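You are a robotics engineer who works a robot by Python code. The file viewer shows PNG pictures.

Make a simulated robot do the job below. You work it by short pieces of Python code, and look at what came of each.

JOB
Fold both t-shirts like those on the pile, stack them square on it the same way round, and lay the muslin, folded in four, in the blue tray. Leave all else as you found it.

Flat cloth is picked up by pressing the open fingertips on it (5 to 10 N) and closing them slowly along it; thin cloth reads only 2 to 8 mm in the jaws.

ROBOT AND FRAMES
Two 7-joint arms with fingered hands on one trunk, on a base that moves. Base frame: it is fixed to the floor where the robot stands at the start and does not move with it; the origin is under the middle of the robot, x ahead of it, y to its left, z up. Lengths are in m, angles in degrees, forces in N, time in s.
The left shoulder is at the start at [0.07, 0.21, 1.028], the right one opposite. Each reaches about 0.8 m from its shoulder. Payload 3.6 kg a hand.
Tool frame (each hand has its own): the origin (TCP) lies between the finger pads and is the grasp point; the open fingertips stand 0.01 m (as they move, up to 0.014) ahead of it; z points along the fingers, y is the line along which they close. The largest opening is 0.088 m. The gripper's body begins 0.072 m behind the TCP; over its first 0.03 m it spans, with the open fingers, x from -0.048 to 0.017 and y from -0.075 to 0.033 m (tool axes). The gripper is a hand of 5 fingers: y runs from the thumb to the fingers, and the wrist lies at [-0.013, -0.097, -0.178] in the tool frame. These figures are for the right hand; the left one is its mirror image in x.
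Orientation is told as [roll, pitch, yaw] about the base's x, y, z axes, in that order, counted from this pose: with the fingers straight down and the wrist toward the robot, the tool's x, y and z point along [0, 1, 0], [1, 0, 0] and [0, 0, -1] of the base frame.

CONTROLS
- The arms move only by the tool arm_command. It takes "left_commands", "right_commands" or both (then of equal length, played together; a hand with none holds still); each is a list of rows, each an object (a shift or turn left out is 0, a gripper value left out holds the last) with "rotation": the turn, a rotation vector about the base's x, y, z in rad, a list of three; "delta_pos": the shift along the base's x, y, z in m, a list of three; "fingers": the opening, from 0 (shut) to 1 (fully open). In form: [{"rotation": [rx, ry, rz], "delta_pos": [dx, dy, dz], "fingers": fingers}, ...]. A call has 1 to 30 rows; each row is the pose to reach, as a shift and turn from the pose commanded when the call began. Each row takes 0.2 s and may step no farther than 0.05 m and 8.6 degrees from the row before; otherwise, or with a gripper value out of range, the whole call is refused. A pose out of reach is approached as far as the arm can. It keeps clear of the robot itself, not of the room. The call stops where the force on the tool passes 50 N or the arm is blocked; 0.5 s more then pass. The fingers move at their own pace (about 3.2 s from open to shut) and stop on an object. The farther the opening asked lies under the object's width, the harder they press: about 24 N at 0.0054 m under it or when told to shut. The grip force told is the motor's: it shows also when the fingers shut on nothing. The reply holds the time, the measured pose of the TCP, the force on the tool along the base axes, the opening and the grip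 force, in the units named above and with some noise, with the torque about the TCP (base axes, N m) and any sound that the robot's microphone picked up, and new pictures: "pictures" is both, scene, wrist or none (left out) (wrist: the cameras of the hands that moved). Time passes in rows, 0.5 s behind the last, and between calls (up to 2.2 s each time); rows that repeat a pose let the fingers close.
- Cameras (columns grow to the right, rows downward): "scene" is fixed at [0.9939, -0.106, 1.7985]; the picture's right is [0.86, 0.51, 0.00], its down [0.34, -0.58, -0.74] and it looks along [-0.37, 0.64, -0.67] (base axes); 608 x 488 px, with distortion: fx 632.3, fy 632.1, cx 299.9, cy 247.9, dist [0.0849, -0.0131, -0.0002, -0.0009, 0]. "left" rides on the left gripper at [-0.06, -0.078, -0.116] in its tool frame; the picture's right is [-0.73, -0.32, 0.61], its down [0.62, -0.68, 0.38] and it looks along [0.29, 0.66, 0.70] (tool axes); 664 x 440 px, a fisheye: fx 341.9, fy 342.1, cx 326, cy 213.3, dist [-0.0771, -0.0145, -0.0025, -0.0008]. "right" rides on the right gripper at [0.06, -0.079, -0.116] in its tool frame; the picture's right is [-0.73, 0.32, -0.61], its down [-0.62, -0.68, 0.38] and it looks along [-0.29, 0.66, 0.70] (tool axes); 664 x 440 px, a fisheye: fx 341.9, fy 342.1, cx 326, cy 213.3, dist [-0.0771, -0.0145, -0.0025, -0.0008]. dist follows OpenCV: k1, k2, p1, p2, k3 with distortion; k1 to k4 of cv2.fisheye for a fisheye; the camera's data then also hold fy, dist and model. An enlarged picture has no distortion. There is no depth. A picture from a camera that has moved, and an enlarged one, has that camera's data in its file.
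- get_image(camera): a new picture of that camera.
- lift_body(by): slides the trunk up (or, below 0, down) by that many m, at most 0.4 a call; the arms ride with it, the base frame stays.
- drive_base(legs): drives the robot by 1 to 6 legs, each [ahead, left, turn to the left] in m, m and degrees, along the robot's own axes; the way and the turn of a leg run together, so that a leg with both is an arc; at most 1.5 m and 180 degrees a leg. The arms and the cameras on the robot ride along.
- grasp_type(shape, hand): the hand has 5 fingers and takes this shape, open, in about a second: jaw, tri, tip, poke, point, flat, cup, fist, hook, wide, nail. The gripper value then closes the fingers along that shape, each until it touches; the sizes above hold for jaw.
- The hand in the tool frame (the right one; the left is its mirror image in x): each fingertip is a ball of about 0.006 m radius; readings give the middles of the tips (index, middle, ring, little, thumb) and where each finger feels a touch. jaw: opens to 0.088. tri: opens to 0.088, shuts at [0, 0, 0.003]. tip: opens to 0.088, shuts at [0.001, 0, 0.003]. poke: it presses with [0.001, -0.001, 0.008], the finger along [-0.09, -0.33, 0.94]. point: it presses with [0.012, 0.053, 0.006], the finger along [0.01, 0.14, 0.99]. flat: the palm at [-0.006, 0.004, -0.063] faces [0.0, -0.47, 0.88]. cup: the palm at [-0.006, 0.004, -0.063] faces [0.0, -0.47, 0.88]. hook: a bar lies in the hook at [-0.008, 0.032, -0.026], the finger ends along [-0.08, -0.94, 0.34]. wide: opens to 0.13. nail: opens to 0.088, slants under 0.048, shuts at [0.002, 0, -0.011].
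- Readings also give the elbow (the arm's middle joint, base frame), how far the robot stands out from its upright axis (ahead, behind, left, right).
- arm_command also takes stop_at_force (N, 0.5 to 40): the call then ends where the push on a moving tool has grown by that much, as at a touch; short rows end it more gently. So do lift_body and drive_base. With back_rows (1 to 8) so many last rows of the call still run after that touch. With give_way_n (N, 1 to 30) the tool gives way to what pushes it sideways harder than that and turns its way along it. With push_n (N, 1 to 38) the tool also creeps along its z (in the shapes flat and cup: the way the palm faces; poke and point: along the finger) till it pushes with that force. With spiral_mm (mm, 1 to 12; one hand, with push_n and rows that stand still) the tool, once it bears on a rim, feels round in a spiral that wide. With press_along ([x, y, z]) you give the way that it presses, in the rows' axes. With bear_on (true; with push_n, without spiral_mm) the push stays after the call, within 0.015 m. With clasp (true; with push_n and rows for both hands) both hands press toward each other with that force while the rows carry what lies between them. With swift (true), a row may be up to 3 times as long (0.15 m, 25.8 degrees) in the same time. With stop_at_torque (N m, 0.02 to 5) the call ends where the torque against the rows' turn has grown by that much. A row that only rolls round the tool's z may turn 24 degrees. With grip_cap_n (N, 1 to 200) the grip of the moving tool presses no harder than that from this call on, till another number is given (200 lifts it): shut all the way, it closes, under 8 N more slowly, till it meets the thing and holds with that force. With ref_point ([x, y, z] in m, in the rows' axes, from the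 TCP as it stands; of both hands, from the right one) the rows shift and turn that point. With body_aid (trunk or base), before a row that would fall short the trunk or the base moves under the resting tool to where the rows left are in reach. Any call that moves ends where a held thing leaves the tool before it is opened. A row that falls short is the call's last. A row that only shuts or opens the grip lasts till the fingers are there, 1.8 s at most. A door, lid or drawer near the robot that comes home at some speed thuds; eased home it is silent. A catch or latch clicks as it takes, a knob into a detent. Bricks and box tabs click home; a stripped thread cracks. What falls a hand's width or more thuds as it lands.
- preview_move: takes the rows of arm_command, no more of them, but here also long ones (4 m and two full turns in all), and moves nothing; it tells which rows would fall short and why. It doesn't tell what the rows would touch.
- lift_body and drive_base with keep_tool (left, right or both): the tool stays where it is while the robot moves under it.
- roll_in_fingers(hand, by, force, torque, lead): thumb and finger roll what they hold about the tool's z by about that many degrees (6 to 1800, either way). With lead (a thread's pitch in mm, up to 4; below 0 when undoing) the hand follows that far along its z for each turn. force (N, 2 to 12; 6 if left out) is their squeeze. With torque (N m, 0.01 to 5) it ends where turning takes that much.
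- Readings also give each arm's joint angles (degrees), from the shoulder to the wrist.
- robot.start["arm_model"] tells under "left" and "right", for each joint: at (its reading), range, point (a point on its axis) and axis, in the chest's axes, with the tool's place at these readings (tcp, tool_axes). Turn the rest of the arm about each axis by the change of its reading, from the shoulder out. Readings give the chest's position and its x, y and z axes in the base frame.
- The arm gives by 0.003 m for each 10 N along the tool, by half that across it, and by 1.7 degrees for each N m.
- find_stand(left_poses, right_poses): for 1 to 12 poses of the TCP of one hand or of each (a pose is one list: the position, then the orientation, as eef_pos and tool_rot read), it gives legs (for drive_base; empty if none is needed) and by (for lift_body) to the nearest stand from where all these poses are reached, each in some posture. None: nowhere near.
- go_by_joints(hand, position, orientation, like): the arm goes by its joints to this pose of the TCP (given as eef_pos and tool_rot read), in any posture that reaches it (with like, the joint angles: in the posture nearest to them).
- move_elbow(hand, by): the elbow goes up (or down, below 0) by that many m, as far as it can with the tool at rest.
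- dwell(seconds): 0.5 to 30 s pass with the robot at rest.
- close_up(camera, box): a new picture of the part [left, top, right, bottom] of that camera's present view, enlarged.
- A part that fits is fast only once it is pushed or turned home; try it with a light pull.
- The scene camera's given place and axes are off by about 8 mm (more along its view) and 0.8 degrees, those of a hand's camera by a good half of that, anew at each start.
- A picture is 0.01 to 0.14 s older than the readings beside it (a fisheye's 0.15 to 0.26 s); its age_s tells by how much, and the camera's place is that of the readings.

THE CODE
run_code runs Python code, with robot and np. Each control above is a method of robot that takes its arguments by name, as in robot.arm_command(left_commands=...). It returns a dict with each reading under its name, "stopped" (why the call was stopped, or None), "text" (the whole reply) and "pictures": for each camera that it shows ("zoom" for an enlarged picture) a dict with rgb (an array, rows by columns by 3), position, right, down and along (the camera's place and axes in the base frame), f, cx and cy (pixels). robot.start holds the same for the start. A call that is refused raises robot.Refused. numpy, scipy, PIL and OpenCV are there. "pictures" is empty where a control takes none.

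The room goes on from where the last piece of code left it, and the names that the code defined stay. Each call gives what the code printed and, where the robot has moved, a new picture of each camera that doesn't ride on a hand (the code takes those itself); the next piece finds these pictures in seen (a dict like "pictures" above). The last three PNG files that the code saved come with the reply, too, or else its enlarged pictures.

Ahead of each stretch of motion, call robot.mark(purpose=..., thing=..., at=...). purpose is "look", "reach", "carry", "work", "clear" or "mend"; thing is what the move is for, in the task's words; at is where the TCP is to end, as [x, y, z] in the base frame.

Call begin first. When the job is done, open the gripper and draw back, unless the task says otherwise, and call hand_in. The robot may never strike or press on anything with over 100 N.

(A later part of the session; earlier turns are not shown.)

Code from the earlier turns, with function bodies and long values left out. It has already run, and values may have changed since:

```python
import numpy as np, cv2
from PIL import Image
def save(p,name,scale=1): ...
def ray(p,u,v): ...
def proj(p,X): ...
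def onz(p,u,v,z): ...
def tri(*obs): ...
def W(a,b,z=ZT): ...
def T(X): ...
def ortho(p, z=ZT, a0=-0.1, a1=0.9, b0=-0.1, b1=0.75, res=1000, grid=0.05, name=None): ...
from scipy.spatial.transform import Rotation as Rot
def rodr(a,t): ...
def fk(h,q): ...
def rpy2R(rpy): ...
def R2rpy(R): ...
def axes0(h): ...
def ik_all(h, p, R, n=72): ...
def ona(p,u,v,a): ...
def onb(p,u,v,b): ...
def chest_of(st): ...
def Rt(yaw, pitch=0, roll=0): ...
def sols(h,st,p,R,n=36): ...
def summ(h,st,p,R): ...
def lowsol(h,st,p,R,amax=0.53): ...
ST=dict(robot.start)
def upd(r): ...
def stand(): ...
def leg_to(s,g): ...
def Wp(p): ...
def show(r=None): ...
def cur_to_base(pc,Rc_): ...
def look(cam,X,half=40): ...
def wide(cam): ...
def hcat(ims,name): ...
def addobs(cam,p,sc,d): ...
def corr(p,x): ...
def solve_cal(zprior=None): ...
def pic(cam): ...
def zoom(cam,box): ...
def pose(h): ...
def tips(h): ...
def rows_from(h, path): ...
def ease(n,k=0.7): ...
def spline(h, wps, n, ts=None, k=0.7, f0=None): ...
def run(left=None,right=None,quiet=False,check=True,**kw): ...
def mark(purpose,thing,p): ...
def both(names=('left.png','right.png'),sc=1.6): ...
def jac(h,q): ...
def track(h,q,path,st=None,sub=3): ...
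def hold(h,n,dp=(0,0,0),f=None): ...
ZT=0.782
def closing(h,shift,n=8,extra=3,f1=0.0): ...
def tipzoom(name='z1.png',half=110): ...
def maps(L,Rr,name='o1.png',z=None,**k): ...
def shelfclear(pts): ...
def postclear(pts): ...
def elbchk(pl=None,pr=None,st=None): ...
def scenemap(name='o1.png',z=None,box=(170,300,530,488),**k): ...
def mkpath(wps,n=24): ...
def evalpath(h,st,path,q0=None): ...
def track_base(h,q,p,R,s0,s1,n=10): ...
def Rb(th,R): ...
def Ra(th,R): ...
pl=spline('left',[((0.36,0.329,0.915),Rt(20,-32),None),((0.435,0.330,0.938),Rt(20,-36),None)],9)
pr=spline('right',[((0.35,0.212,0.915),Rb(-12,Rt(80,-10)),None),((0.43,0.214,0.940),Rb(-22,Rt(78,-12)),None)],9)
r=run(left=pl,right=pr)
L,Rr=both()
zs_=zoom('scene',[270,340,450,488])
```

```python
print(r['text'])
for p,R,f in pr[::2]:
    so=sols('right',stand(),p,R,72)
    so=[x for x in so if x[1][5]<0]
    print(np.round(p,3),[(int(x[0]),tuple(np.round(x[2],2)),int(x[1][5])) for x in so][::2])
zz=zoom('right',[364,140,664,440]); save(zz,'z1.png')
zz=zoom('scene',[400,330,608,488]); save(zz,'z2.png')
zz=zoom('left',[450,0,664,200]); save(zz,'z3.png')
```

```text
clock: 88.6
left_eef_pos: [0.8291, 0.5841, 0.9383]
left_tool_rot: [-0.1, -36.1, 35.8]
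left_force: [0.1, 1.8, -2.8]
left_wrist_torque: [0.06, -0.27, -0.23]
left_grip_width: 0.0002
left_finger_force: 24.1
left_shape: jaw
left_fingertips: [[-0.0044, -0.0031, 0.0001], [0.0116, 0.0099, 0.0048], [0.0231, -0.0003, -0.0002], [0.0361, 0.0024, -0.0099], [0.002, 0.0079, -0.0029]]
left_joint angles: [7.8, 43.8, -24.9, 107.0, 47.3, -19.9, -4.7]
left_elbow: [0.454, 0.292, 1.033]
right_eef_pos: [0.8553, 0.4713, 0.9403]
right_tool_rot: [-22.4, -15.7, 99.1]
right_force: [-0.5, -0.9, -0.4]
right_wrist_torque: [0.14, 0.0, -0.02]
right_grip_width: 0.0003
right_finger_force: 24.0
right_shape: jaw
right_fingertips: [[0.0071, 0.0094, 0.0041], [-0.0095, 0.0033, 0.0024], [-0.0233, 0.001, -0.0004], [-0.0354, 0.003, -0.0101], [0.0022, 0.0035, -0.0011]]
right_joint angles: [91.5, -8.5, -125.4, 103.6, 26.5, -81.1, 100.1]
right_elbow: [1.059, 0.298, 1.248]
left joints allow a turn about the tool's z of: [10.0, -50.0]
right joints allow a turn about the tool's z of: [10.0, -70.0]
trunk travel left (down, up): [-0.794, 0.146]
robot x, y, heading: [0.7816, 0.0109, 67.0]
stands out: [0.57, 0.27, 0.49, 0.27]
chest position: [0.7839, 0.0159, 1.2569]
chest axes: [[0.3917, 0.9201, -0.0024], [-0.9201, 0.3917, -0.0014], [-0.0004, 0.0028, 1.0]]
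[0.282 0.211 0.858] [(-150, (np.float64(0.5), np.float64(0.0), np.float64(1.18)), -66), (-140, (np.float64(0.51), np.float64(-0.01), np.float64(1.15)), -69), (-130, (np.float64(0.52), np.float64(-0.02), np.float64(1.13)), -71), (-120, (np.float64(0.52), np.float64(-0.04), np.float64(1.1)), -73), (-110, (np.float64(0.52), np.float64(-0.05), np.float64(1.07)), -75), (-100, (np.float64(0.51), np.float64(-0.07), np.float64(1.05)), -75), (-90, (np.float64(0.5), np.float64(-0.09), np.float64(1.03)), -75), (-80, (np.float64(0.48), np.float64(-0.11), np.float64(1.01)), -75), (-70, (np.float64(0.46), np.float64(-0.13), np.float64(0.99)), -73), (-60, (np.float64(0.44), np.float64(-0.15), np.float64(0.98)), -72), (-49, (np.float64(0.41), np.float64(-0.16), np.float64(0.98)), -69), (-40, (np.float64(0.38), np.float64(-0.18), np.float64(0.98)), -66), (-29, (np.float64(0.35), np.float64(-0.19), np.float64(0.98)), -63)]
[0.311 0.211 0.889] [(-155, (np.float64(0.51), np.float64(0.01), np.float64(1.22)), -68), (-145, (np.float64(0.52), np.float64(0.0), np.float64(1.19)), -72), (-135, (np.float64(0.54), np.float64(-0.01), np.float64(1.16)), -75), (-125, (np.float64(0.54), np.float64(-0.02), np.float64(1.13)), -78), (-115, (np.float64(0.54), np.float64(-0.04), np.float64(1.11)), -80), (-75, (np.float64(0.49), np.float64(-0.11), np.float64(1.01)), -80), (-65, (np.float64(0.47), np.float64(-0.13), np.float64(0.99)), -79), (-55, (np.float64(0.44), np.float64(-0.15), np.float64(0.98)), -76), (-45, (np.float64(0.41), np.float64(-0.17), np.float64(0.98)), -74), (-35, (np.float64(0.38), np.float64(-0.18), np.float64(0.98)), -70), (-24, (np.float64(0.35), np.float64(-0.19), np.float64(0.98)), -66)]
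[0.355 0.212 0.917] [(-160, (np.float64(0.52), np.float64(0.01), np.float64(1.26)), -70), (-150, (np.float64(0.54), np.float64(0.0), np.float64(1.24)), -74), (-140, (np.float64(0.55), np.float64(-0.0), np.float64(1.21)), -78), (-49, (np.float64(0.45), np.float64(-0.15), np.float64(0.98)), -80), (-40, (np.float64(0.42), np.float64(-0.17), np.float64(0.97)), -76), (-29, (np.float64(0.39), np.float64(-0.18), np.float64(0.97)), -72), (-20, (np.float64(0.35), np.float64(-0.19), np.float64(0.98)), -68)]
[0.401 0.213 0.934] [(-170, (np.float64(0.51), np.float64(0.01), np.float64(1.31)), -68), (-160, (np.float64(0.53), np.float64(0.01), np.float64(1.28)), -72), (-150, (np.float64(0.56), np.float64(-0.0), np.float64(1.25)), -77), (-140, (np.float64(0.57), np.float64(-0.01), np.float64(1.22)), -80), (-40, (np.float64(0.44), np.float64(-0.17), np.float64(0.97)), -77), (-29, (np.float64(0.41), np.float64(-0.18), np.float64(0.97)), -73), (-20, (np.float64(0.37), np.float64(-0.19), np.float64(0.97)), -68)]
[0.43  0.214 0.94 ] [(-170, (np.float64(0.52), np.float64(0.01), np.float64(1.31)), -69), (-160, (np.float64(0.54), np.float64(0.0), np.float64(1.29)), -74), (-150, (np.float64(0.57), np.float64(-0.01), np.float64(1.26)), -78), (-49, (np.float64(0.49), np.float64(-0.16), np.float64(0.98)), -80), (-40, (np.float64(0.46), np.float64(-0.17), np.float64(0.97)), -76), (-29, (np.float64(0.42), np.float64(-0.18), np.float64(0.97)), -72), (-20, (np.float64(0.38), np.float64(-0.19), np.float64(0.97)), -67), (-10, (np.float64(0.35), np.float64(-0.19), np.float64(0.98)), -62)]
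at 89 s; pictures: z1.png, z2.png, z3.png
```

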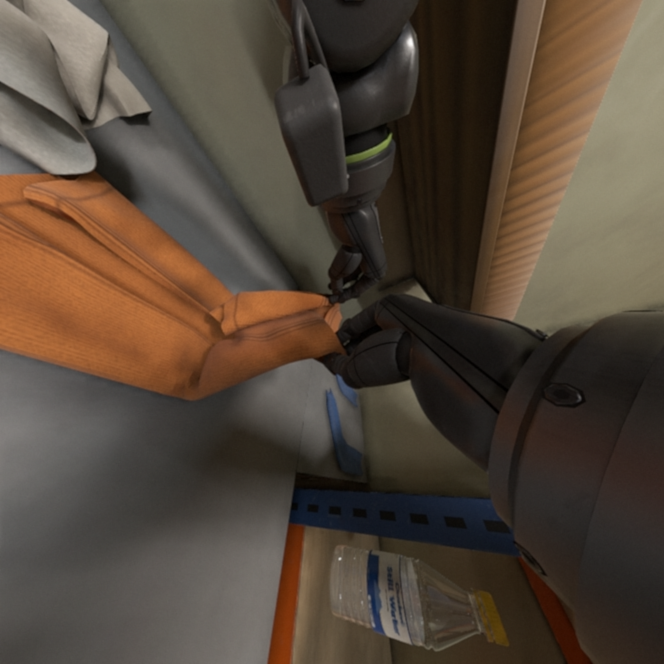

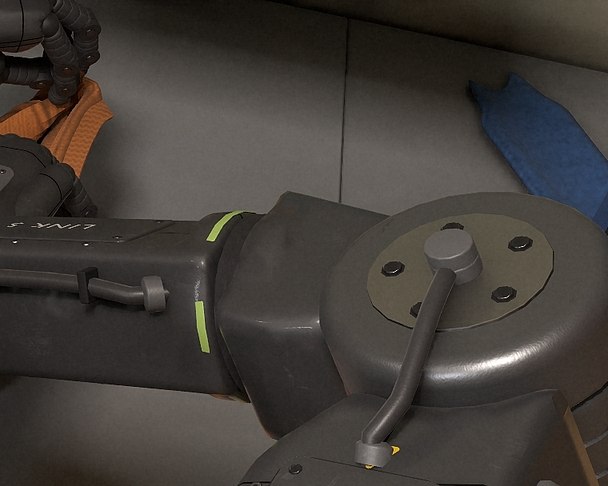

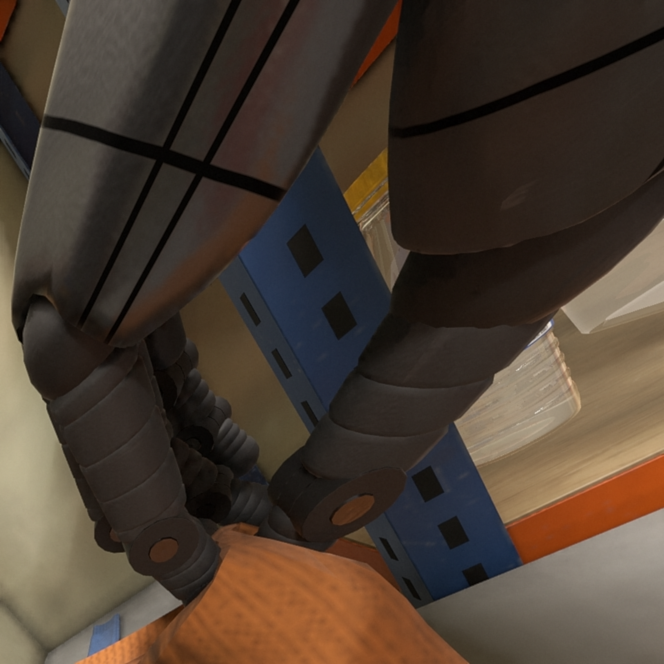

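```python
zw=zoom('right',[364,140,664,440])
print('bend',T(onz(zw,195,400,ZT+0.004)),T(onz(Rr,160/1.6,521/1.6,ZT+0.004)),T(onz(zs_,372,421,ZT+0.004)))
print('hem',T(onz(zs_,38,328,ZT+0.003)),T(onz(zs_,108,118,ZT+0.004)),T(onz(zw,95,172,ZT+0.004)))
print(np.round(tips('right'),3),np.round(tips('left'),3))
hcat([ortho(zs_,z=ZT+0.005,a0=0.15,a1=0.5,b0=0.12,b1=0.42,res=2000),ortho(zw,z=ZT+0.004,a0=0.15,a1=0.5,b0=0.12,b1=0.42,res=2000)],'o1.png')
```

```text
bend [0.4101 0.1963 0.786 ] [0.4098 0.1964 0.786 ] [0.4073 0.1964 0.786 ]
hem [0.2247 0.2006 0.785 ] [0.2242 0.343  0.786 ] [0.2135 0.3432 0.786 ]
[[0.426 0.225 0.937]
 [0.44  0.216 0.943]
 [0.451 0.21  0.949]
 [0.458 0.208 0.963]
 [0.428 0.218 0.941]] [[0.434 0.325 0.936]
 [0.441 0.344 0.94 ]
 [0.426 0.351 0.938]
 [0.419 0.362 0.948]
 [0.438 0.333 0.945]]
at 89 s; pictures: o1.png
```

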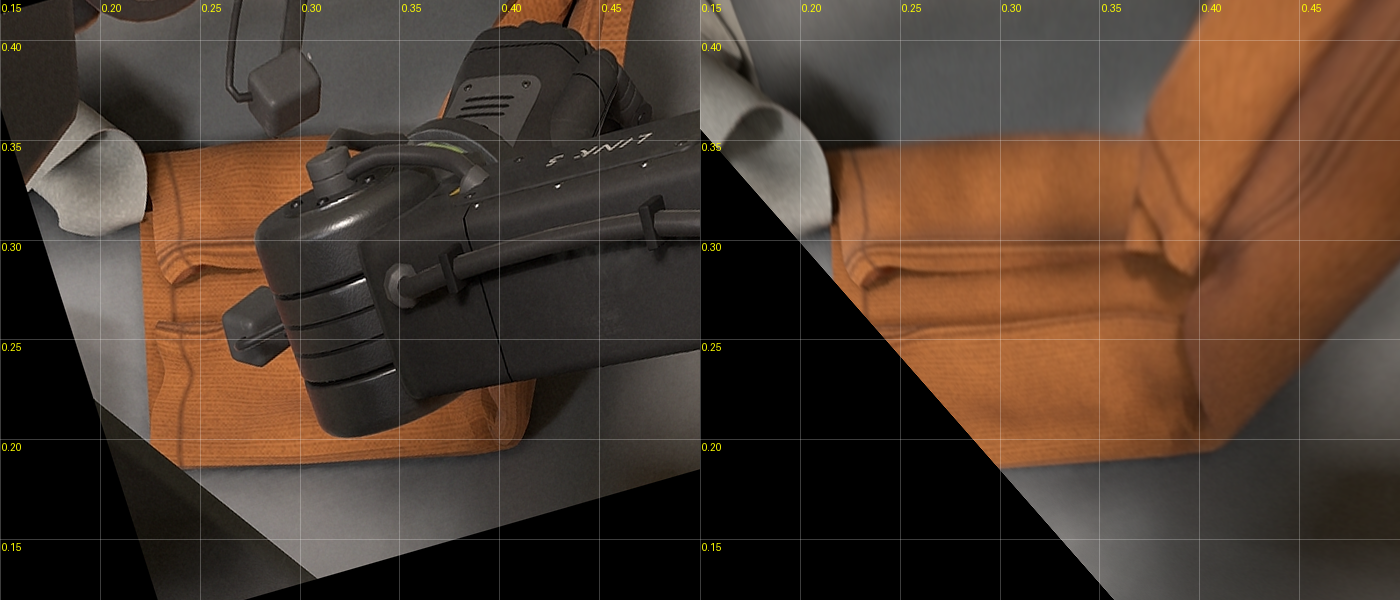

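```python
mark('work','orange t-shirt',(0.278,0.206,0.817))
pl=spline('left',[((0.385,0.327,0.905),Rt(20,-37),None),((0.325,0.324,0.852),Rt(20,-38),None),((0.278,0.322,0.816),Rt(20,-38),None)],13)
pr=spline('right',[((0.382,0.211,0.905),Rb(-24,Rt(82,-10)),None),((0.323,0.208,0.852),Rb(-28,Rt(84,-8)),None),((0.275,0.206,0.817),Rb(-30,Rt(85,-6)),None)],13)
elbchk(pl,pr)
print([ (np.round(o[1][3],2),int(o[0][5])) for o in track('right',ST['right_joint angles'],pr)][::2])
r=run(left=pl,right=pr)
L,Rr=both(); zs_=zoom('scene',[270,340,450,488]); save(zs_,'z1.png')
```

```text
left shelf 0.096 rack 0.350 q6 min -18 q4 89..105 err 0.0002 end q [  8.  65. -58.  89.  49.  29.   5.] elb [-0.07  0.17  1.11] wr [0.1  0.27 0.9 ]
right shelf 0.217 rack 0.097 q6 min -81 q4 62..102 err 0.0649 end q [ 26. -22. -91.  63. -26. -80.  50.] elb [ 0.41 -0.1   1.01] wr [0.19 0.09 0.96]
[(array([ 0.57, -0.01,  1.24]), -79), (array([ 0.56, -0.  ,  1.23]), -80), (array([0.53, 0.  , 1.22]), -80), (array([0.5 , 0.01, 1.19]), -81), (array([ 0.48, -0.01,  1.13]), -81), (array([ 0.46, -0.04,  1.07]), -81), (array([ 0.41, -0.1 ,  1.01]), -80)]
PREVIEW: right hand would fall short: row 8, 9, 10, 11, 12, 13 (row 8: joint 2, 6 at its end (1 is at the shoulder); short by 0.022 m and 1.0 degrees; no clear posture reaches the last pose from here; it does with the base 0.0 m ahead and 0.1 to the left; it does with the tool turned by [-7.0, 29.0, 4.0] degrees about the base axes; with body_aid the robot looks for a place from which the rows are in reach)
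left fingertips at the last pose, as now bent (base frame): [[0.68, 0.53, 0.814], [0.681, 0.551, 0.818], [0.666, 0.554, 0.816], [0.655, 0.562, 0.825], [0.682, 0.54, 0.824]]
right fingertips at the last pose, as now bent (base frame): [[0.702, 0.432, 0.811], [0.716, 0.428, 0.82], [0.728, 0.426, 0.8
Traceback (most recent call last):
  File "code43", line 7, in <module>
    r=run(left=pl,right=pr)
  File "code19", line 41, in run
    print('PREVIEW:',pv['text'][:700]); raise RuntimeError('preview')
                                        ^^^^^^^^^^^^^^^^^^^^^^^^^^^^^
RuntimeError: preview
at 89 s; pictures: scene
```

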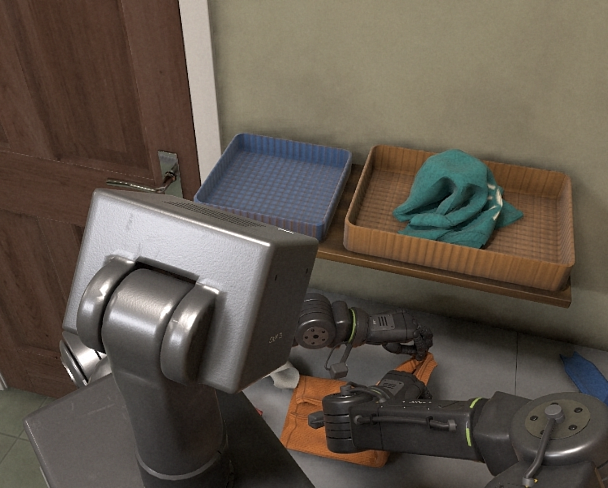

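```python
def pv(left=None,right=None):
    a={}
    if left is not None: a['left_commands']=rows_from('left',left)
    if right is not None: a['right_commands']=rows_from('right',right)
    t=robot.preview_move(**a)['text']; return t.split('\n')[0][:330] if 'fall short' not in t else ' | '.join(x[:330] for x in t.split('\n') if 'short' in x)
for rb,yw,tl in((-15,90,0),(-10,85,0),(-5,85,0),(-20,100,0)):
    pr=spline('right',[((0.382,0.211,0.905),Rb(-16,Rt(84,-6)),None),((0.323,0.208,0.852),Rb((rb-14)/2,Rt((yw+84)/2,tl-2)),None),((0.275,0.206,0.817),Rb(rb,Rt(yw,tl)),None)],13)
    print(rb,yw,tl,[ (tuple(np.round(o[1][3],2).tolist()),int(o[0][5]),int(o[0][1])) for o in track('right',ST['right_joint angles'],pr)][::3]); print(pv(pl,pr))
```

```text
-15 90 0 [((0.58, -0.01, 1.25), -79, -8), ((0.57, -0.01, 1.23), -74, -10), ((0.54, 0.0, 1.2), -70, -15), ((0.5, -0.0, 1.16), -68, -21), ((0.48, -0.02, 1.11), -71, -22)]
right hand would fall short: row 12, 13 (row 12: the arm would meet the robot's body; short by 0.003 m and 0.0 degrees; the last pose is in reach with the trunk moved by -0.05 m; with body_aid the robot looks for a place from which the rows are in reach)
-10 85 0 [((0.58, -0.01, 1.25), -79, -8), ((0.57, -0.01, 1.23), -74, -10), ((0.54, -0.0, 1.2), -70, -15), ((0.5, 0.0, 1.17), -67, -21), ((0.48, -0.02, 1.12), -69, -22)]
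right hand would fall short: row 13 (row 13: the arm would meet the robot's body; short by 0.006 m and 0.0 degrees; the last pose is in reach with the trunk moved by -0.05 m; with body_aid the robot looks for a place from which the rows are in reach)
-5 85 0 [((0.58, -0.01, 1.25), -79, -8), ((0.57, -0.01, 1.23), -73, -10), ((0.54, -0.0, 1.2), -68, -14), ((0.51, -0.0, 1.17), -64, -19), ((0.49, -0.01, 1.14), -62, -22)]
every row is in reach
-20 100 0 [((0.58, -0.01, 1.25), -79, -8), ((0.57, -0.01, 1.23), -73, -10), ((0.53, 0.0, 1.2), -68, -17), ((0.49, -0.0, 1.16), -66, -22), ((0.48, -0.02, 1.11), -68, -22)]
right hand would fall short: row 12, 13 (row 12: the arm would meet the robot's body; short by 0.004 m and 1.0 degrees; the last pose is in reach with the trunk moved by -0.05 m; with body_aid the robot looks for a place from which the rows are in reach)
at 89 s; pictures: scene
```

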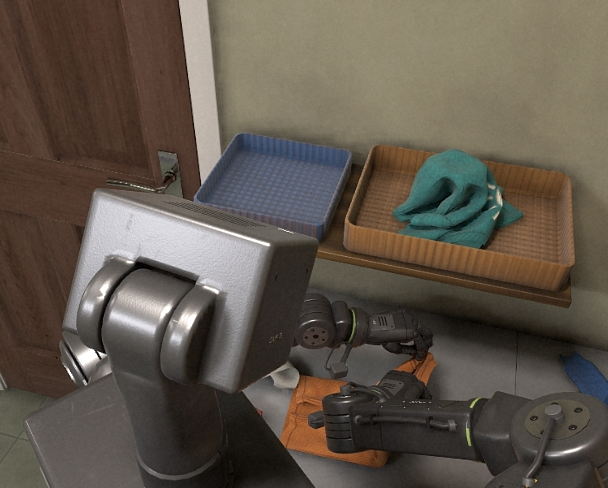

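```python
pr=spline('right',[((0.382,0.211,0.905),Rb(-16,Rt(84,-6)),None),((0.323,0.208,0.852),Rb(-10,Rt(85,-2)),None),((0.275,0.206,0.817),Rb(-5,Rt(85,0)),None)],13)
r=run(left=pl,right=pr)
L,Rr=both(); zs_=zoom('scene',[270,340,450,488]); save(zs_,'z1.png')
```

```text
stopped: None t 92.1
left [0.2779 0.3226 0.8163] [  0.2 -37.7  19.6] F [ 0.8  1.8 -2.3] w 0.0002 g 24.7 elb [-0.07  0.17  1.11] q [  6  66 -55  90  49  28   5]
right [0.2753 0.206  0.8169] [-5.5 -0.3 85. ] F [ 0.3 -0.8  0.5] w 0.0003 g 23.8 elb [ 0.49 -0.07  1.04] q [ 44 -14 -98  76   9 -73  68]
stand [ 0.236 -0.21  51.5    1.258] out [0.47, 0.27, 0.55, 0.27]
at 92 s; pictures: scene, left.png, right.png, z1.png
```

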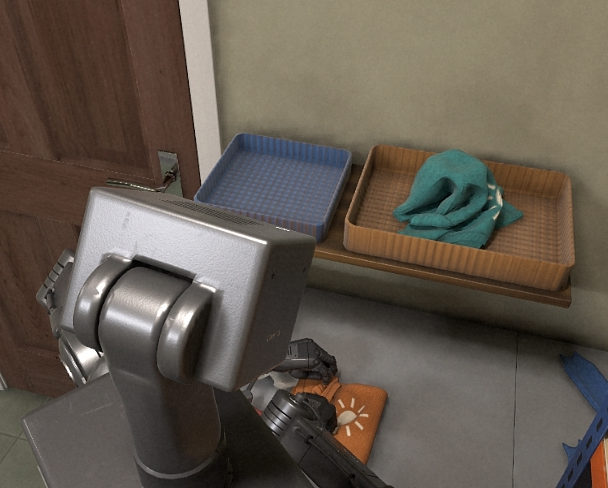

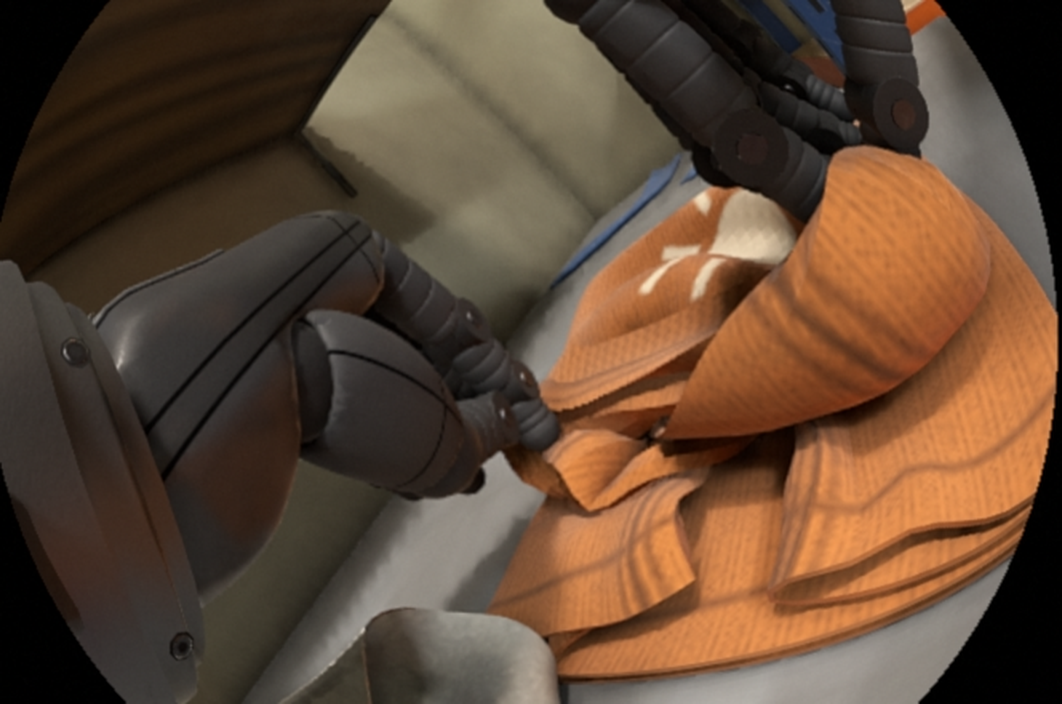

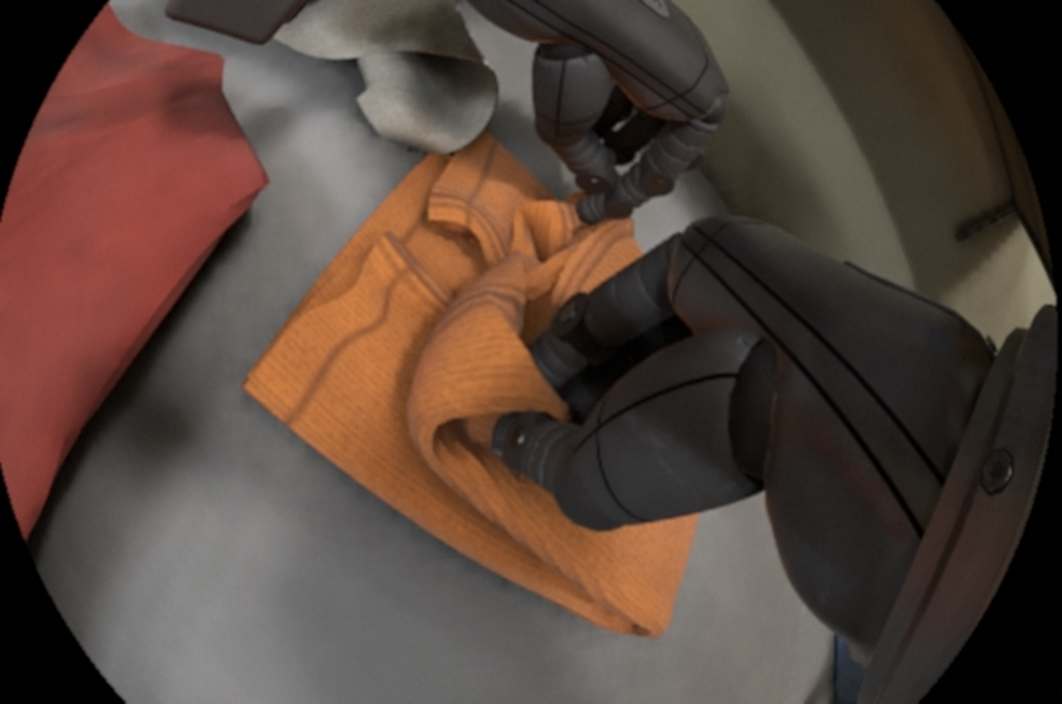

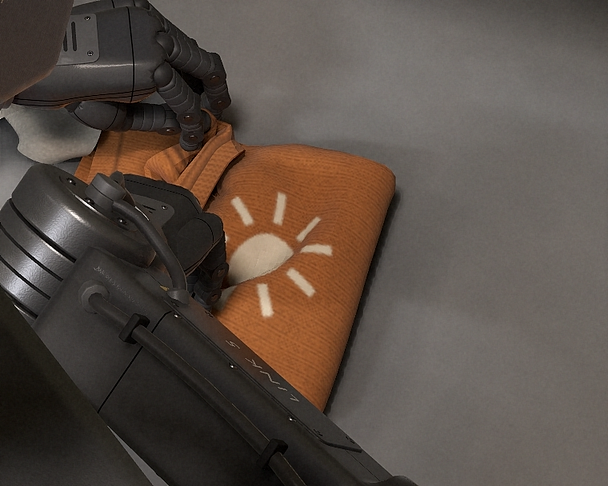

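```python
print('fold',T(onz(zs_,395,175,ZT+0.01)),T(onz(zs_,330,410,ZT+0.01)),T(onz(Rr,660/1.6,634/1.6,ZT+0.006)),'hem',T(onz(Rr,245/1.6,388/1.6,ZT+0.003)))
G=(0.25,-0.228,88,1.258)
ql=track_base('left',ST['left_joint angles'],*pose('left'),stand(),G); qr=track_base('right',ST['right_joint angles'],*pose('right'),stand(),G)
print([(int(x[0]),np.round(x[2],2).tolist(),int(x[1][5])) for x in sols('right',G,*pose('right'),36) if x[1][5]<0])
```

```text
fold [0.393  0.3461 0.792 ] [0.3853 0.193  0.792 ] [0.401  0.1868 0.788 ] hem [0.2101 0.1905 0.785 ]
left base move: shelf 0.153 rack 0.491 q6 24 err 0.0002 [ 53.  22. -98.  54.  15.  32.  44.] [-0.04  0.08  1.08]
right base move: shelf 0.227 rack 0.086 q6 -81 err 0.0001 [  66.   14. -115.   99.   24.  -81.  108.] [0.52 0.1  1.13]
[(-160, [0.42, 0.14, 1.24], -62), (-150, [0.45, 0.14, 1.21], -67), (-140, [0.48, 0.13, 1.19], -72), (-130, [0.5, 0.12, 1.16], -76), (-120, [0.52, 0.11, 1.13], -79), (-29, [0.45, -0.11, 0.95], -79), (-20, [0.42, -0.14, 0.95], -76), (-10, [0.39, -0.15, 0.96], -72), (0, [0.36, -0.17, 0.97], -67)]
at 92 s; pictures: none, as the robot has not moved
```

```python
mark('clear','orange t-shirt',(0.22,0.20,0.87))
pl=spline('left',[((0.272,0.322,0.814),Rt(20,-28),0.12),((0.252,0.320,0.811),Rt(22,-14),0.28),((0.212,0.318,0.812),Rt(24,-8),0.28),((0.195,0.33,0.875),Rt(35,-8),0.28)],17,ts=[0.2,0.45,0.72,1],k=0.3)
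pr=spline('right',[((0.272,0.203,0.815),Rt(90),0.12),((0.258,0.200,0.812),Rt(100),0.28),((0.222,0.200,0.812),Rt(114),0.28),((0.225,0.185,0.875),Rt(118,-8),0.28)],17,ts=[0.2,0.45,0.72,1],k=0.3)
elbchk(pl,pr); print(pv(pl,pr))
r=run(left=pl,right=pr)
L,Rr=both(); zs_=zoom('scene',[270,340,450,488]); save(zs_,'z1.png')
```

```text
left shelf 0.087 rack 0.482 q6 min -18 q4 90..115 err 0.0000 end q [-36.  78.  -1. 115.  35. -18.  34.] elb [-0.13  0.15  1.19] wr [0.09 0.27 1.04]
right shelf 0.236 rack 0.086 q6 min -70 q4 73..92 err 0.0000 end q [  52.   -6. -100.   92.   21.  -53.   47.] elb [ 0.54 -0.07  1.07] wr [0.29 0.08 1.04]
every row is in reach
stopped: None t 96.2
left [0.195  0.3299 0.875 ] [-0.3 -8.  35. ] F [ 0.2  0.4 -0.6] w 0.025 g 0.0 elb [-0.13  0.14  1.18] q [-41  75   6 116  41 -21  26]
right [0.2246 0.1851 0.8746] [  0.5  -8.2 117.9] F [ 0.6 -1.3 -0.7] w 0.0231 g 0.1 elb [ 0.53 -0.09  1.03] q [ 42  -5 -91  93  18 -56  36]
stand [ 0.236 -0.21  51.5    1.257] out [0.44, 0.27, 0.58, 0.27]
at 96 s; pictures: scene, left.png, right.png, z1.png
```

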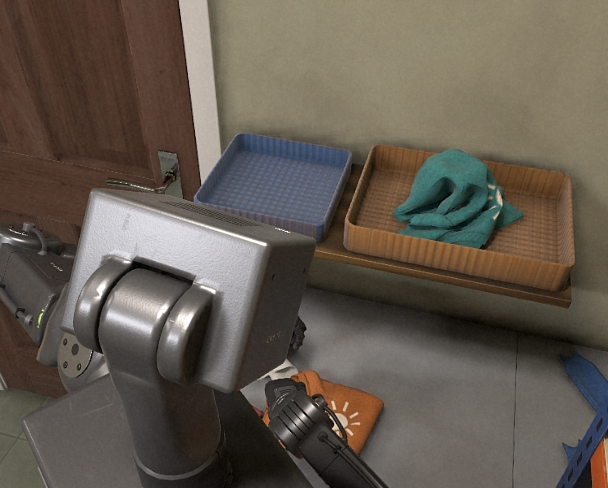

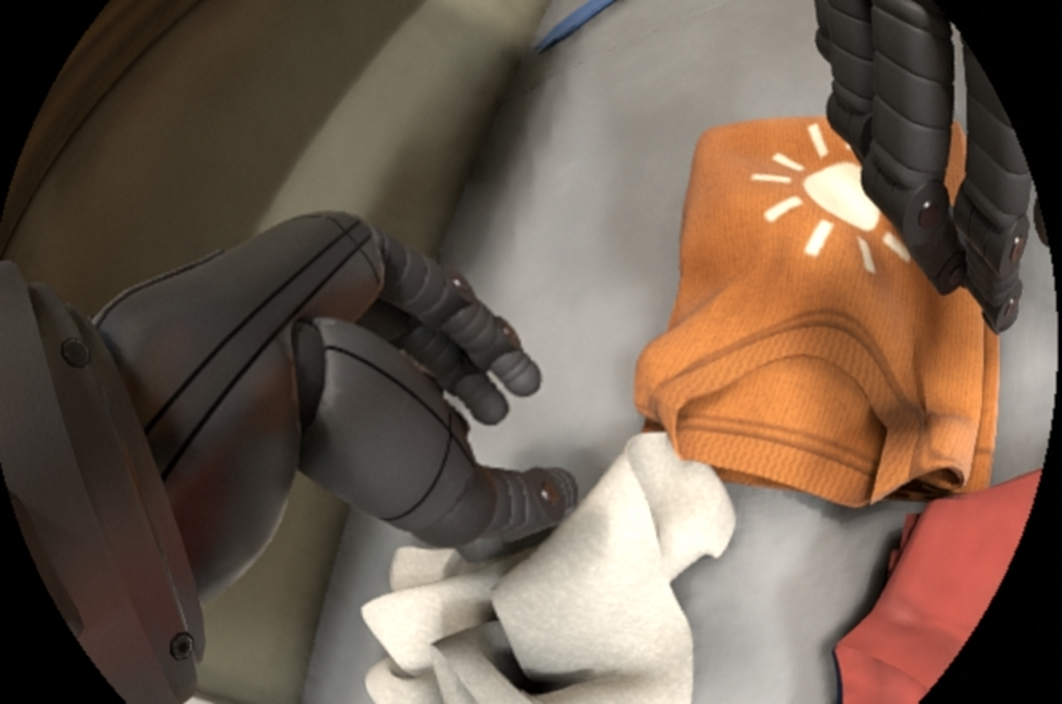

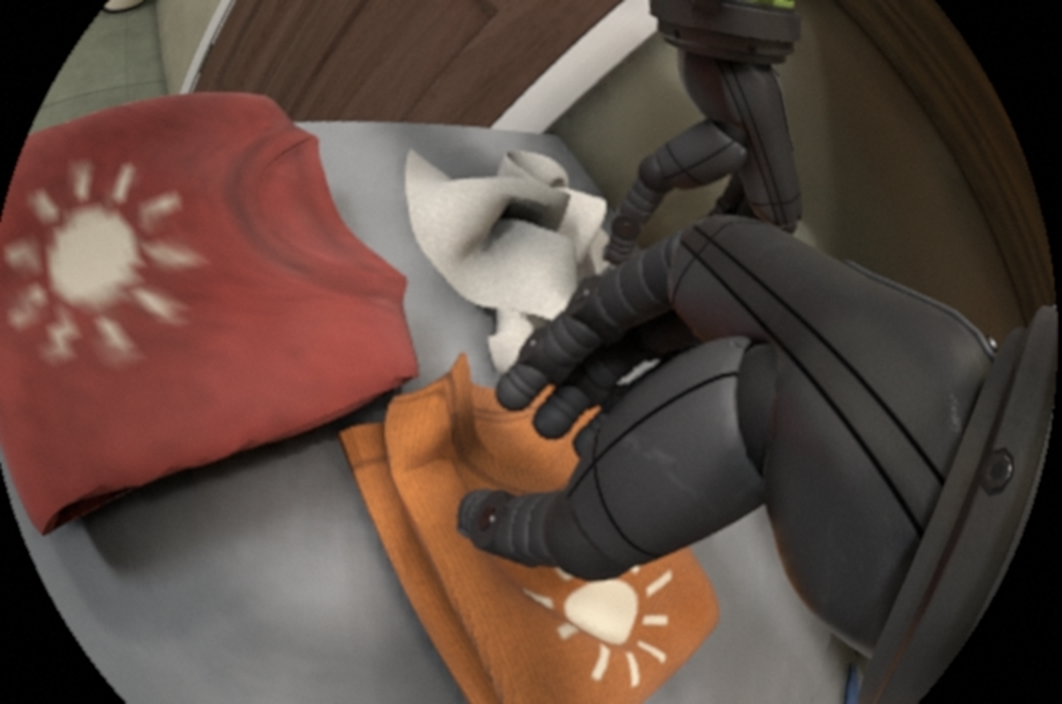

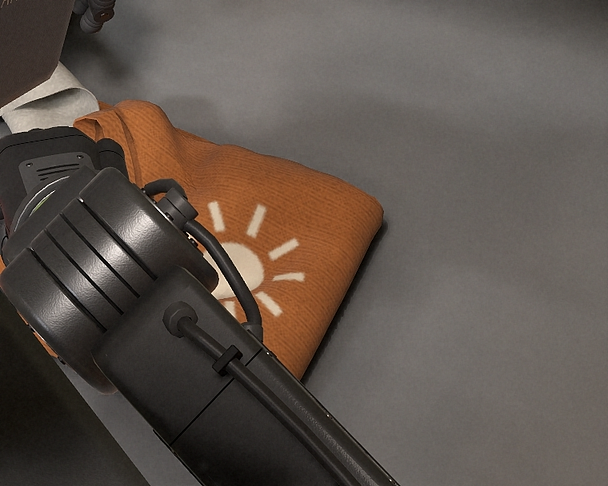

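```python
zl=zoom('left',[380,60,640,330]); zr=zoom('right',[170,190,470,440])
hcat([Image.fromarray(zl['rgb']),Image.fromarray(zr['rgb'])],'z1.png')
k=dict(a0=0.12,a1=0.45,b0=0.12,b1=0.40,res=2000,z=ZT+0.014)
hcat([ortho(L,**k),ortho(Rr,**k)],'o1.png')
```

```text
at 96 s; pictures: z1.png, o1.png
```

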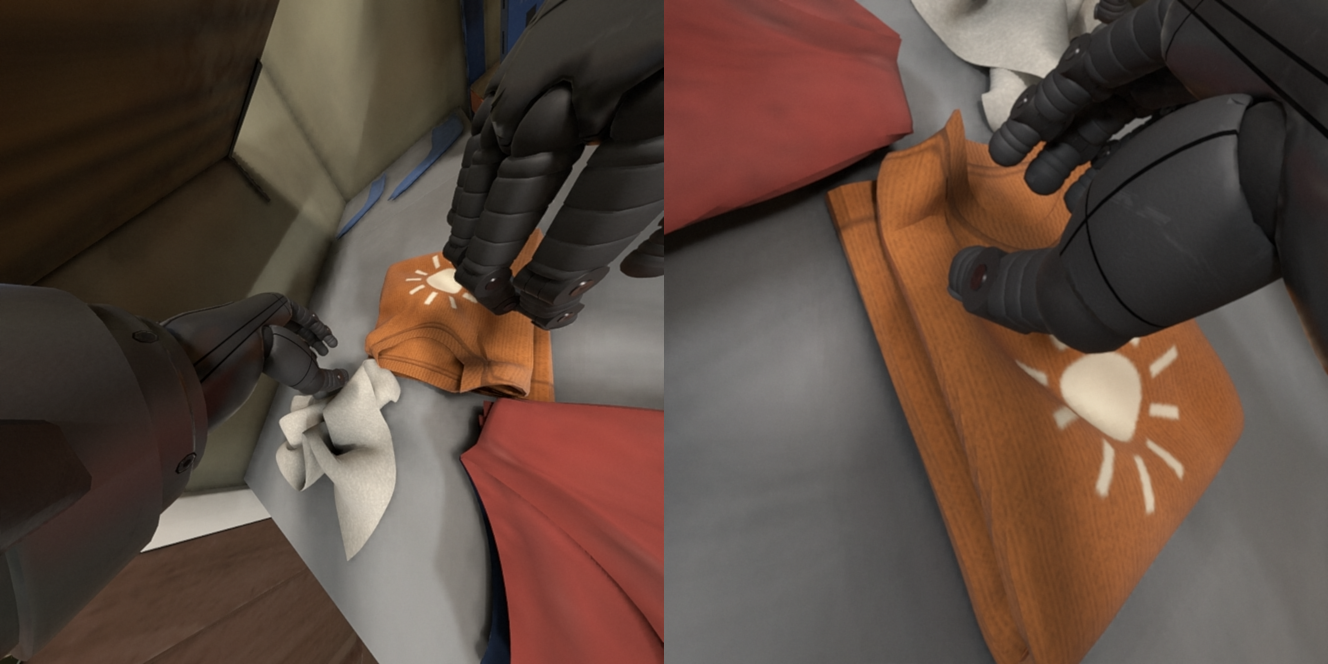

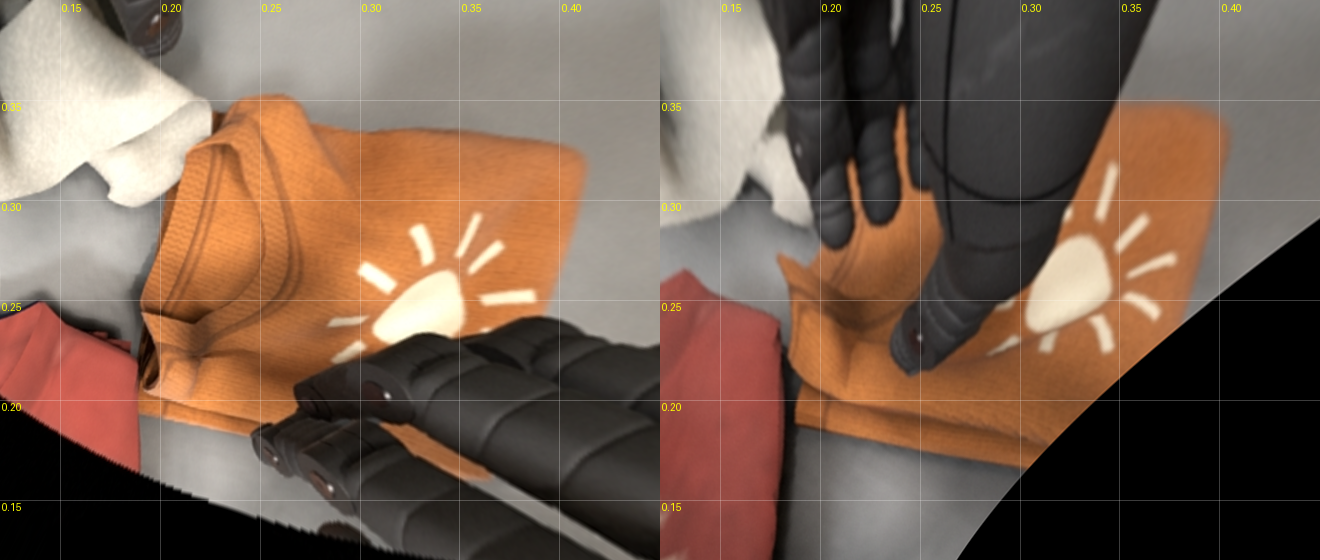

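```python
def selfok(h,st,e):
    c,Rc=chest_of(st); x=Rc.T@(e-c); lat=x[1]*(1 if h=='left' else -1)
    return lat>=0.228-0.6*max(0,x[0]-0.10)-0.6*max(0,-x[0]-0.03)-0.5*max(0,x[2]+0.15)
def track2(h,q,path,st=None):
    st=st or stand(); out=[]; q=np.array(q,float); c,Rc=chest_of(st)
    for p,R,f in path:
        o=track(h,q,[(p,R,f)],st=st)[0]; flag=''
        if o[2]>2e-3 or not selfok(h,st,o[1][3]) or abs(o[0][5])>80:
            so=[x for x in sols(h,st,p,R,120) if selfok(h,st,x[2]) and abs(x[1][5])<80]
            if so:
                b=min(so,key=lambda x:np.linalg.norm(x[1]-o[0])); jump=np.abs(b[1]-o[0]).max()
                o=(b[1],c+fk(h,b[1])[2]@Rc.T,0.0); flag='J%d'%jump if jump>15 else ''
            else: flag='X'
        q=o[0]; out.append(o+(flag,))
    return out
def rep(h,o):
    print(' ',h,'shelf %.3f rack %.3f'%(min(shelfclear(x[1]) for x in o),min(postclear(x[1]) for x in o)),'q6 %.0f'%min(x[0][5] for x in o),'q4 %.0f..%.0f'%(min(x[0][3] for x in o),max(x[0][3] for x in o)),'flags',[(i,x[3]) for i,x in enumerate(o) if x[3]],'end',np.round(o[-1][0]).astype(int),np.round(o[-1][1][3],2))
    return o[-1][0]
def elbchk(pl=None,pr=None,st=None):
    for h,pa in(('left',pl),('right',pr)):
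        if pa is None: continue
        Rl=pose(h)[1]; rep(h,track2(h,ST[h+'_joint angles'],[(p,Rl if R is None else R,f) for p,R,f in pa],st))
def pair(C,phi,half):
    u=np.array([np.sin(np.radians(phi)),-np.cos(np.radians(phi)),0]); C=np.array(C,float)
    return C-half*u,C+half*u
keys=[((0.362,0.25,0.795),167,110,155,0),((0.365,0.195,0.85),140,90,138,-10),((0.33,0.16,0.94),112,70,118,-22),((0.26,0.19,1.035),95,58,110,-28),((0.098,0.235,1.035),90,50,105,-25),((0.098,0.15,0.92),90,42,95,-12),((0.098,0.075,0.832),90,35,85,0)]
for st in [(0.25,-0.228,88,1.35),(0.25,-0.22,92,1.36),(0.24,-0.225,84,1.34)]:
    print(st)
    for h,i in(('left',0),('right',1)):
        path=mkpath([(pair(C,ph,0.062)[i],Rt((yl,yr)[i],tl)) for C,ph,yl,yr,tl in keys],31)
        so=[x for x in sols(h,st,path[0][0],path[0][1],72) if x[1][5]<0 and selfok(h,st,x[2])]
        if not so: print(h,'no start'); continue
        q0=min(so,key=lambda x:x[2][2])[1]; print('  start',np.round(q0))
        rep(h,track2(h,q0,path,st))
```

```text
(0.25, -0.228, 88, 1.35)
  start [  40.   -8. -101.   56.    9.  -76.  115.]
  left shelf 0.186 rack 0.249 q6 -80 q4 56..133 flags [(6, 'J59')] end [  45   66 -112  108  -15  -13   66] [-0.22 -0.04  1.24]
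  start [ 32.  -1.   0.  37.  39. -59. -84.]
  right shelf 0.137 rack 0.113 q6 -80 q4 37..132 flags [(26, 'J73')] end [  63  -18 -139   86   32  -79  141] [0.36 0.08 1.2 ]
(0.25, -0.22, 92, 1.36)
left no start
  start [ 26.   1.   5.  45.  38. -61. -84.]
  right shelf 0.137 rack 0.113 q6 -79 q4 45..134 flags [(27, 'J76')] end [  63  -18 -143   87   34  -79  147] [0.34 0.1  1.21]
(0.24, -0.225, 84, 1.34)
  start [ 30.  -5. -80.  61.  -8. -80. 105.]
  left shelf 0.186 rack 0.250 q6 -80 q4 61..137 flags [(0, 'J18'), (5, 'J74')] end [ 27  71 -92 113  -6 -15  54] [-0.23 -0.05  1.23]
  start [ 35.  -2.  -5.  34.  41. -59. -84.]
  right shelf 0.137 rack 0.113 q6 -80 q4 34..131 flags [(26, 'J72'), (30, 'X')] end [  66  -21 -141   89   33  -78  142] [0.36 0.08 1.2 ]
at 96 s; pictures: none, as the robot has not moved
```

```python
def track_base(h,q,p,R,s0,s1,n=10):
    out=[]
    for t in np.linspace(0,1,n+1)[1:]:
        st=tuple(np.array(s0)*(1-t)+np.array(s1)*t); o=track2(h,q,[(p,R,None)],st=st)[0]; q=o[0]; out.append(o)
    return rep(h+' base',out)
G=(0.245,-0.225,86,1.35)
s0=stand(); s1=(s0[0],s0[1],s0[2],1.35); 
pl=spline('left',[((0.22,0.26,0.875),Rt(70,-5),0.5)],8); pr=spline('right',[((0.38,0.22,0.875),Rt(140,-5),0.5)],8)
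print('A: hands, base, lift')
ql=rep('left',track2('left',ST['left_joint angles'],pl)); qr=rep('right',track2('right',ST['right_joint angles'],pr))
s2=G[:3]+(s0[3],)
ql=track_base('left',ql,*pl[-1][:2],s0,s2); qr=track_base('right',qr,*pr[-1][:2],s0,s2)
ql=track_base('left',ql,*pl[-1][:2],s2,G); qr=track_base('right',qr,*pr[-1][:2],s2,G)
rep('left',track2('left',ql,mkpath([pl[-1][:2],((0.345,0.185,0.80),Rt(108))],10),G)); rep('right',track2('right',qr,mkpath([pr[-1][:2],((0.385,0.31,0.80),Rt(162))],10),G))
print([(int(x[0]),np.round(x[2],2).tolist(),int(x[1][5]),selfok('right',s2,x[2])) for x in sols('right',s2,*pr[-1][:2],36) if x[1][5]<0])
```

```text
A: hands, base, lift
  left shelf 0.093 rack 0.438 q6 -68 q4 117..134 flags [] end [-28  38  -1 134   2 -68  49] [-0.09  0.02  1.03]
  right shelf 0.179 rack 0.000 q6 -54 q4 80..92 flags [] end [ 62   8 -93  80  78 -39 -21] [ 0.62 -0.08  1.11]
  left base shelf 0.169 rack 0.438 q6 -72 q4 110..132 flags [] end [ 14  18 -37 110   5 -71  27] [-0.03 -0.04  0.98]
  right base shelf 0.179 rack 0.000 q6 -38 q4 83..110 flags [] end [ 55  51 -87 110  51 -33  14] [ 0.69 -0.01  1.13]
  left base shelf 0.169 rack 0.438 q6 -69 q4 94..109 flags [] end [ 10  16 -39  94   1 -54  29] [-0.02 -0.06  1.06]
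  right base shelf 0.179 rack 0.000 q6 -32 q4 94..108 flags [] end [ 47  44 -90  94  47 -22  11] [ 0.67 -0.01  1.19]
  left shelf 0.169 rack 0.257 q6 -78 q4 62..94 flags [] end [ 30  -4 -84  62  -6 -78 104] [0.1  0.01 1.09]
  right shelf 0.121 rack 0.003 q6 -43 q4 27..94 flags [] end [ 49  12 -83  27 119 -43 -90] [0.51 0.06 1.15]
[(-130, [0.65, 0.07, 1.26], -15, np.True_), (-120, [0.67, 0.06, 1.24], -16, np.True_), (-110, [0.68, 0.03, 1.21], -20, np.True_), (-100, [0.69, 0.01, 1.17], -26, np.True_), (-90, [0.7, -0.01, 1.14], -32, np.True_), (-80, [0.69, -0.03, 1.11], -38, np.True_), (-70, [0.68, -0.05, 1.08], -45, np.True_), (-60, [0.66, -0.07, 1.05], -52, np.True_), (-49, [0.64, -0.08, 1.02], -58, np.True_), (-40, [0.61, -0.1, 1.0], -64, np.True_), (-29, [0.57, -0.11, 0.98], -70, np.True_), (-20, [0.54, -0.12, 0.96], -76, np.True_)]
at 96 s; pictures: none, as the robot has not moved
```

```python
def jointpath(h,q0,q1,st,n=12):
    c,Rc=chest_of(st); o=[]
    for t in np.linspace(0,1,n):
        q=np.array(q0)*(1-t)+np.array(q1)*t; p,R,pts=fk(h,q); o.append((q,c+pts@Rc.T,0,'',c+Rc@p))
    print(h,'joint path tcp',np.round([x[4] for x in o][::2],2).tolist()); rep(h,o); return o
def goal_q(h,st,p,R,key):
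    so=[x for x in sols(h,st,p,R,120) if x[1][5]<0 and selfok(h,st,x[2]) and x[3]>3]
    return min(so,key=key)
G=(0.245,-0.225,86,1.345)
gr=goal_q('right',G,(0.385,0.28,0.865),Rt(160),lambda x:abs(x[2][0]-0.49)+x[2][2]*0.5); print(np.round(gr[1]),gr[2])
jointpath('right',ST['right_joint angles'],gr[1],G)
c,Rc=chest_of(G); pL,RL,_=fk('left',ST['left_joint angles']); pL=c+Rc@pL; RL=Rc@RL; print(pL)
keys=[((0.362,0.25,0.795),167,108,162,0),((0.365,0.195,0.85),140,90,142,-10),((0.33,0.16,0.94),112,70,122,-22),((0.26,0.19,1.035),95,58,114,-28),((0.098,0.235,1.035),90,50,112,-25),((0.098,0.15,0.92),90,42,108,-15),((0.098,0.075,0.832),90,35,102,-5)]
ql=rep('left',track2('left',ST['left_joint angles'],mkpath([(pL,RL),((0.2,0.17,0.92),Rt(90)),((0.345,0.185,0.80),Rt(108))],16),G))
qr=rep('right',track2('right',gr[1],mkpath([((0.385,0.28,0.865),Rt(160)),((0.385,0.31,0.795),Rt(162))],6),G))
for h,i,q in(('left',0,ql),('right',1,qr)):
    path=mkpath([(pair(C,ph,0.062)[i],Rt((yl,yr)[i],tl)) for C,ph,yl,yr,tl in keys],31)
    o=track2(h,q,path[:11],G); rep(h,o); G2=G[:3]+(1.40,); o=track2(h,o[-1][0],path[11:],G2); rep(h,o)
```

```text
[ 22.   4.  -8.  69.  41. -77. -72.] [ 0.48744566 -0.03233554  1.07124423]
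right joint path tcp [[0.01, 0.09, 0.96], [0.05, 0.17, 0.97], [0.11, 0.23, 0.97], [0.19, 0.27, 0.95], [0.27, 0.29, 0.92], [0.35, 0.29, 0.88]]
  right shelf 0.069 rack 0.133 q6 -77 q4 69..93 flags [] end [ 22   4  -8  69  41 -77 -72] [ 0.49 -0.03  1.07]
[-0.09441646  0.19200773  0.96642446]
  left shelf 0.194 rack 0.255 q6 -80 q4 63..129 flags [(9, 'J88')] end [  55  -10 -125   63   32  -73  131] [0.14 0.09 1.16]
  right shelf 0.093 rack 0.134 q6 -77 q4 27..69 flags [] end [ 38   0  -7  27  46 -60 -93] [0.47 0.04 1.12]
  left shelf 0.216 rack 0.252 q6 -80 q4 60..120 flags [(6, 'J67')] end [ 22  31 -84 120 -32 -72  78] [-0.08 -0.03  1.09]
  left shelf 0.186 rack 0.415 q6 -64 q4 96..126 flags [] end [ 13  61 -79  96 -54  -4  93] [-0.21 -0.08  1.23]
  right shelf 0.130 rack 0.107 q6 -66 q4 27..118 flags [] end [-17   5  -3 118  39 -51 -41] [ 0.48 -0.23  1.04]
  right shelf 0.197 rack 0.133 q6 -63 q4 79..122 flags [(7, 'J16')] end [ 14   5 -85  79 -29 -63  82] [ 0.46 -0.1   1.1 ]
at 96 s; pictures: none, as the robot has not moved
```

```python
for y0 in (75,85,95):
    print(y0)
    keys=[((0.362,0.25,0.795),167,y0,162,0),((0.365,0.195,0.85),140,y0-25,142,-10),((0.33,0.16,0.94),112,y0-45,122,-22),((0.26,0.19,1.035),95,y0-50,114,-28),((0.098,0.235,1.035),90,y0-50,112,-25),((0.098,0.15,0.92),90,y0-55,108,-15),((0.098,0.075,0.832),90,y0-60,102,-5)]
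    ql=rep('left',track2('left',ST['left_joint angles'],mkpath([(pL,RL),((0.2,0.17,0.92),Rt(72)),((0.345,0.185,0.80),Rt(y0))],16),G))
    path=mkpath([(pair(C,ph,0.062)[0],Rt(yl,tl)) for C,ph,yl,yr,tl in keys],31)
    o=track2('left',ql,path[:11],G); rep('left',o); o=track2('left',o[-1][0],path[11:],G2); rep('left',o)
```

```text
75
  left shelf 0.221 rack 0.302 q6 -72 q4 74..128 flags [] end [ 16   2 -62  74 -16 -57  59] [ 0.06 -0.04  1.05]
  left shelf 0.246 rack 0.299 q6 -56 q4 72..118 flags [] end [ 26  44 -76 118   5 -27  36] [-0.14 -0.02  1.13]
  left shelf 0.152 rack 0.461 q6 -18 q4 91..117 flags [] end [  41   59 -112   91   15   10   23] [-0.2  -0.01  1.26]
85
  left shelf 0.221 rack 0.292 q6 -72 q4 72..128 flags [] end [ 18   0 -65  72 -19 -64  71] [ 0.07 -0.04  1.06]
  left shelf 0.263 rack 0.289 q6 -63 q4 69..120 flags [] end [ 25  42 -78 120 -12 -37  54] [-0.13 -0.02  1.12]
  left shelf 0.168 rack 0.453 q6 -28 q4 93..121 flags [] end [ 22  61 -88  93  -9   4  45] [-0.21 -0.06  1.24]
95
  left shelf 0.221 rack 0.278 q6 -73 q4 69..128 flags [] end [ 23  -1 -72  69 -16 -71  86] [ 0.08 -0.02  1.07]
  left shelf 0.268 rack 0.274 q6 -70 q4 66..121 flags [] end [ 28  40 -85 121 -23 -50  69] [-0.12 -0.01  1.12]
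  left shelf 0.181 rack 0.442 q6 -42 q4 96..124 flags [] end [ 11  61 -76  96 -40  -3  79] [-0.21 -0.09  1.23]
at 96 s; pictures: none, as the robot has not moved
```

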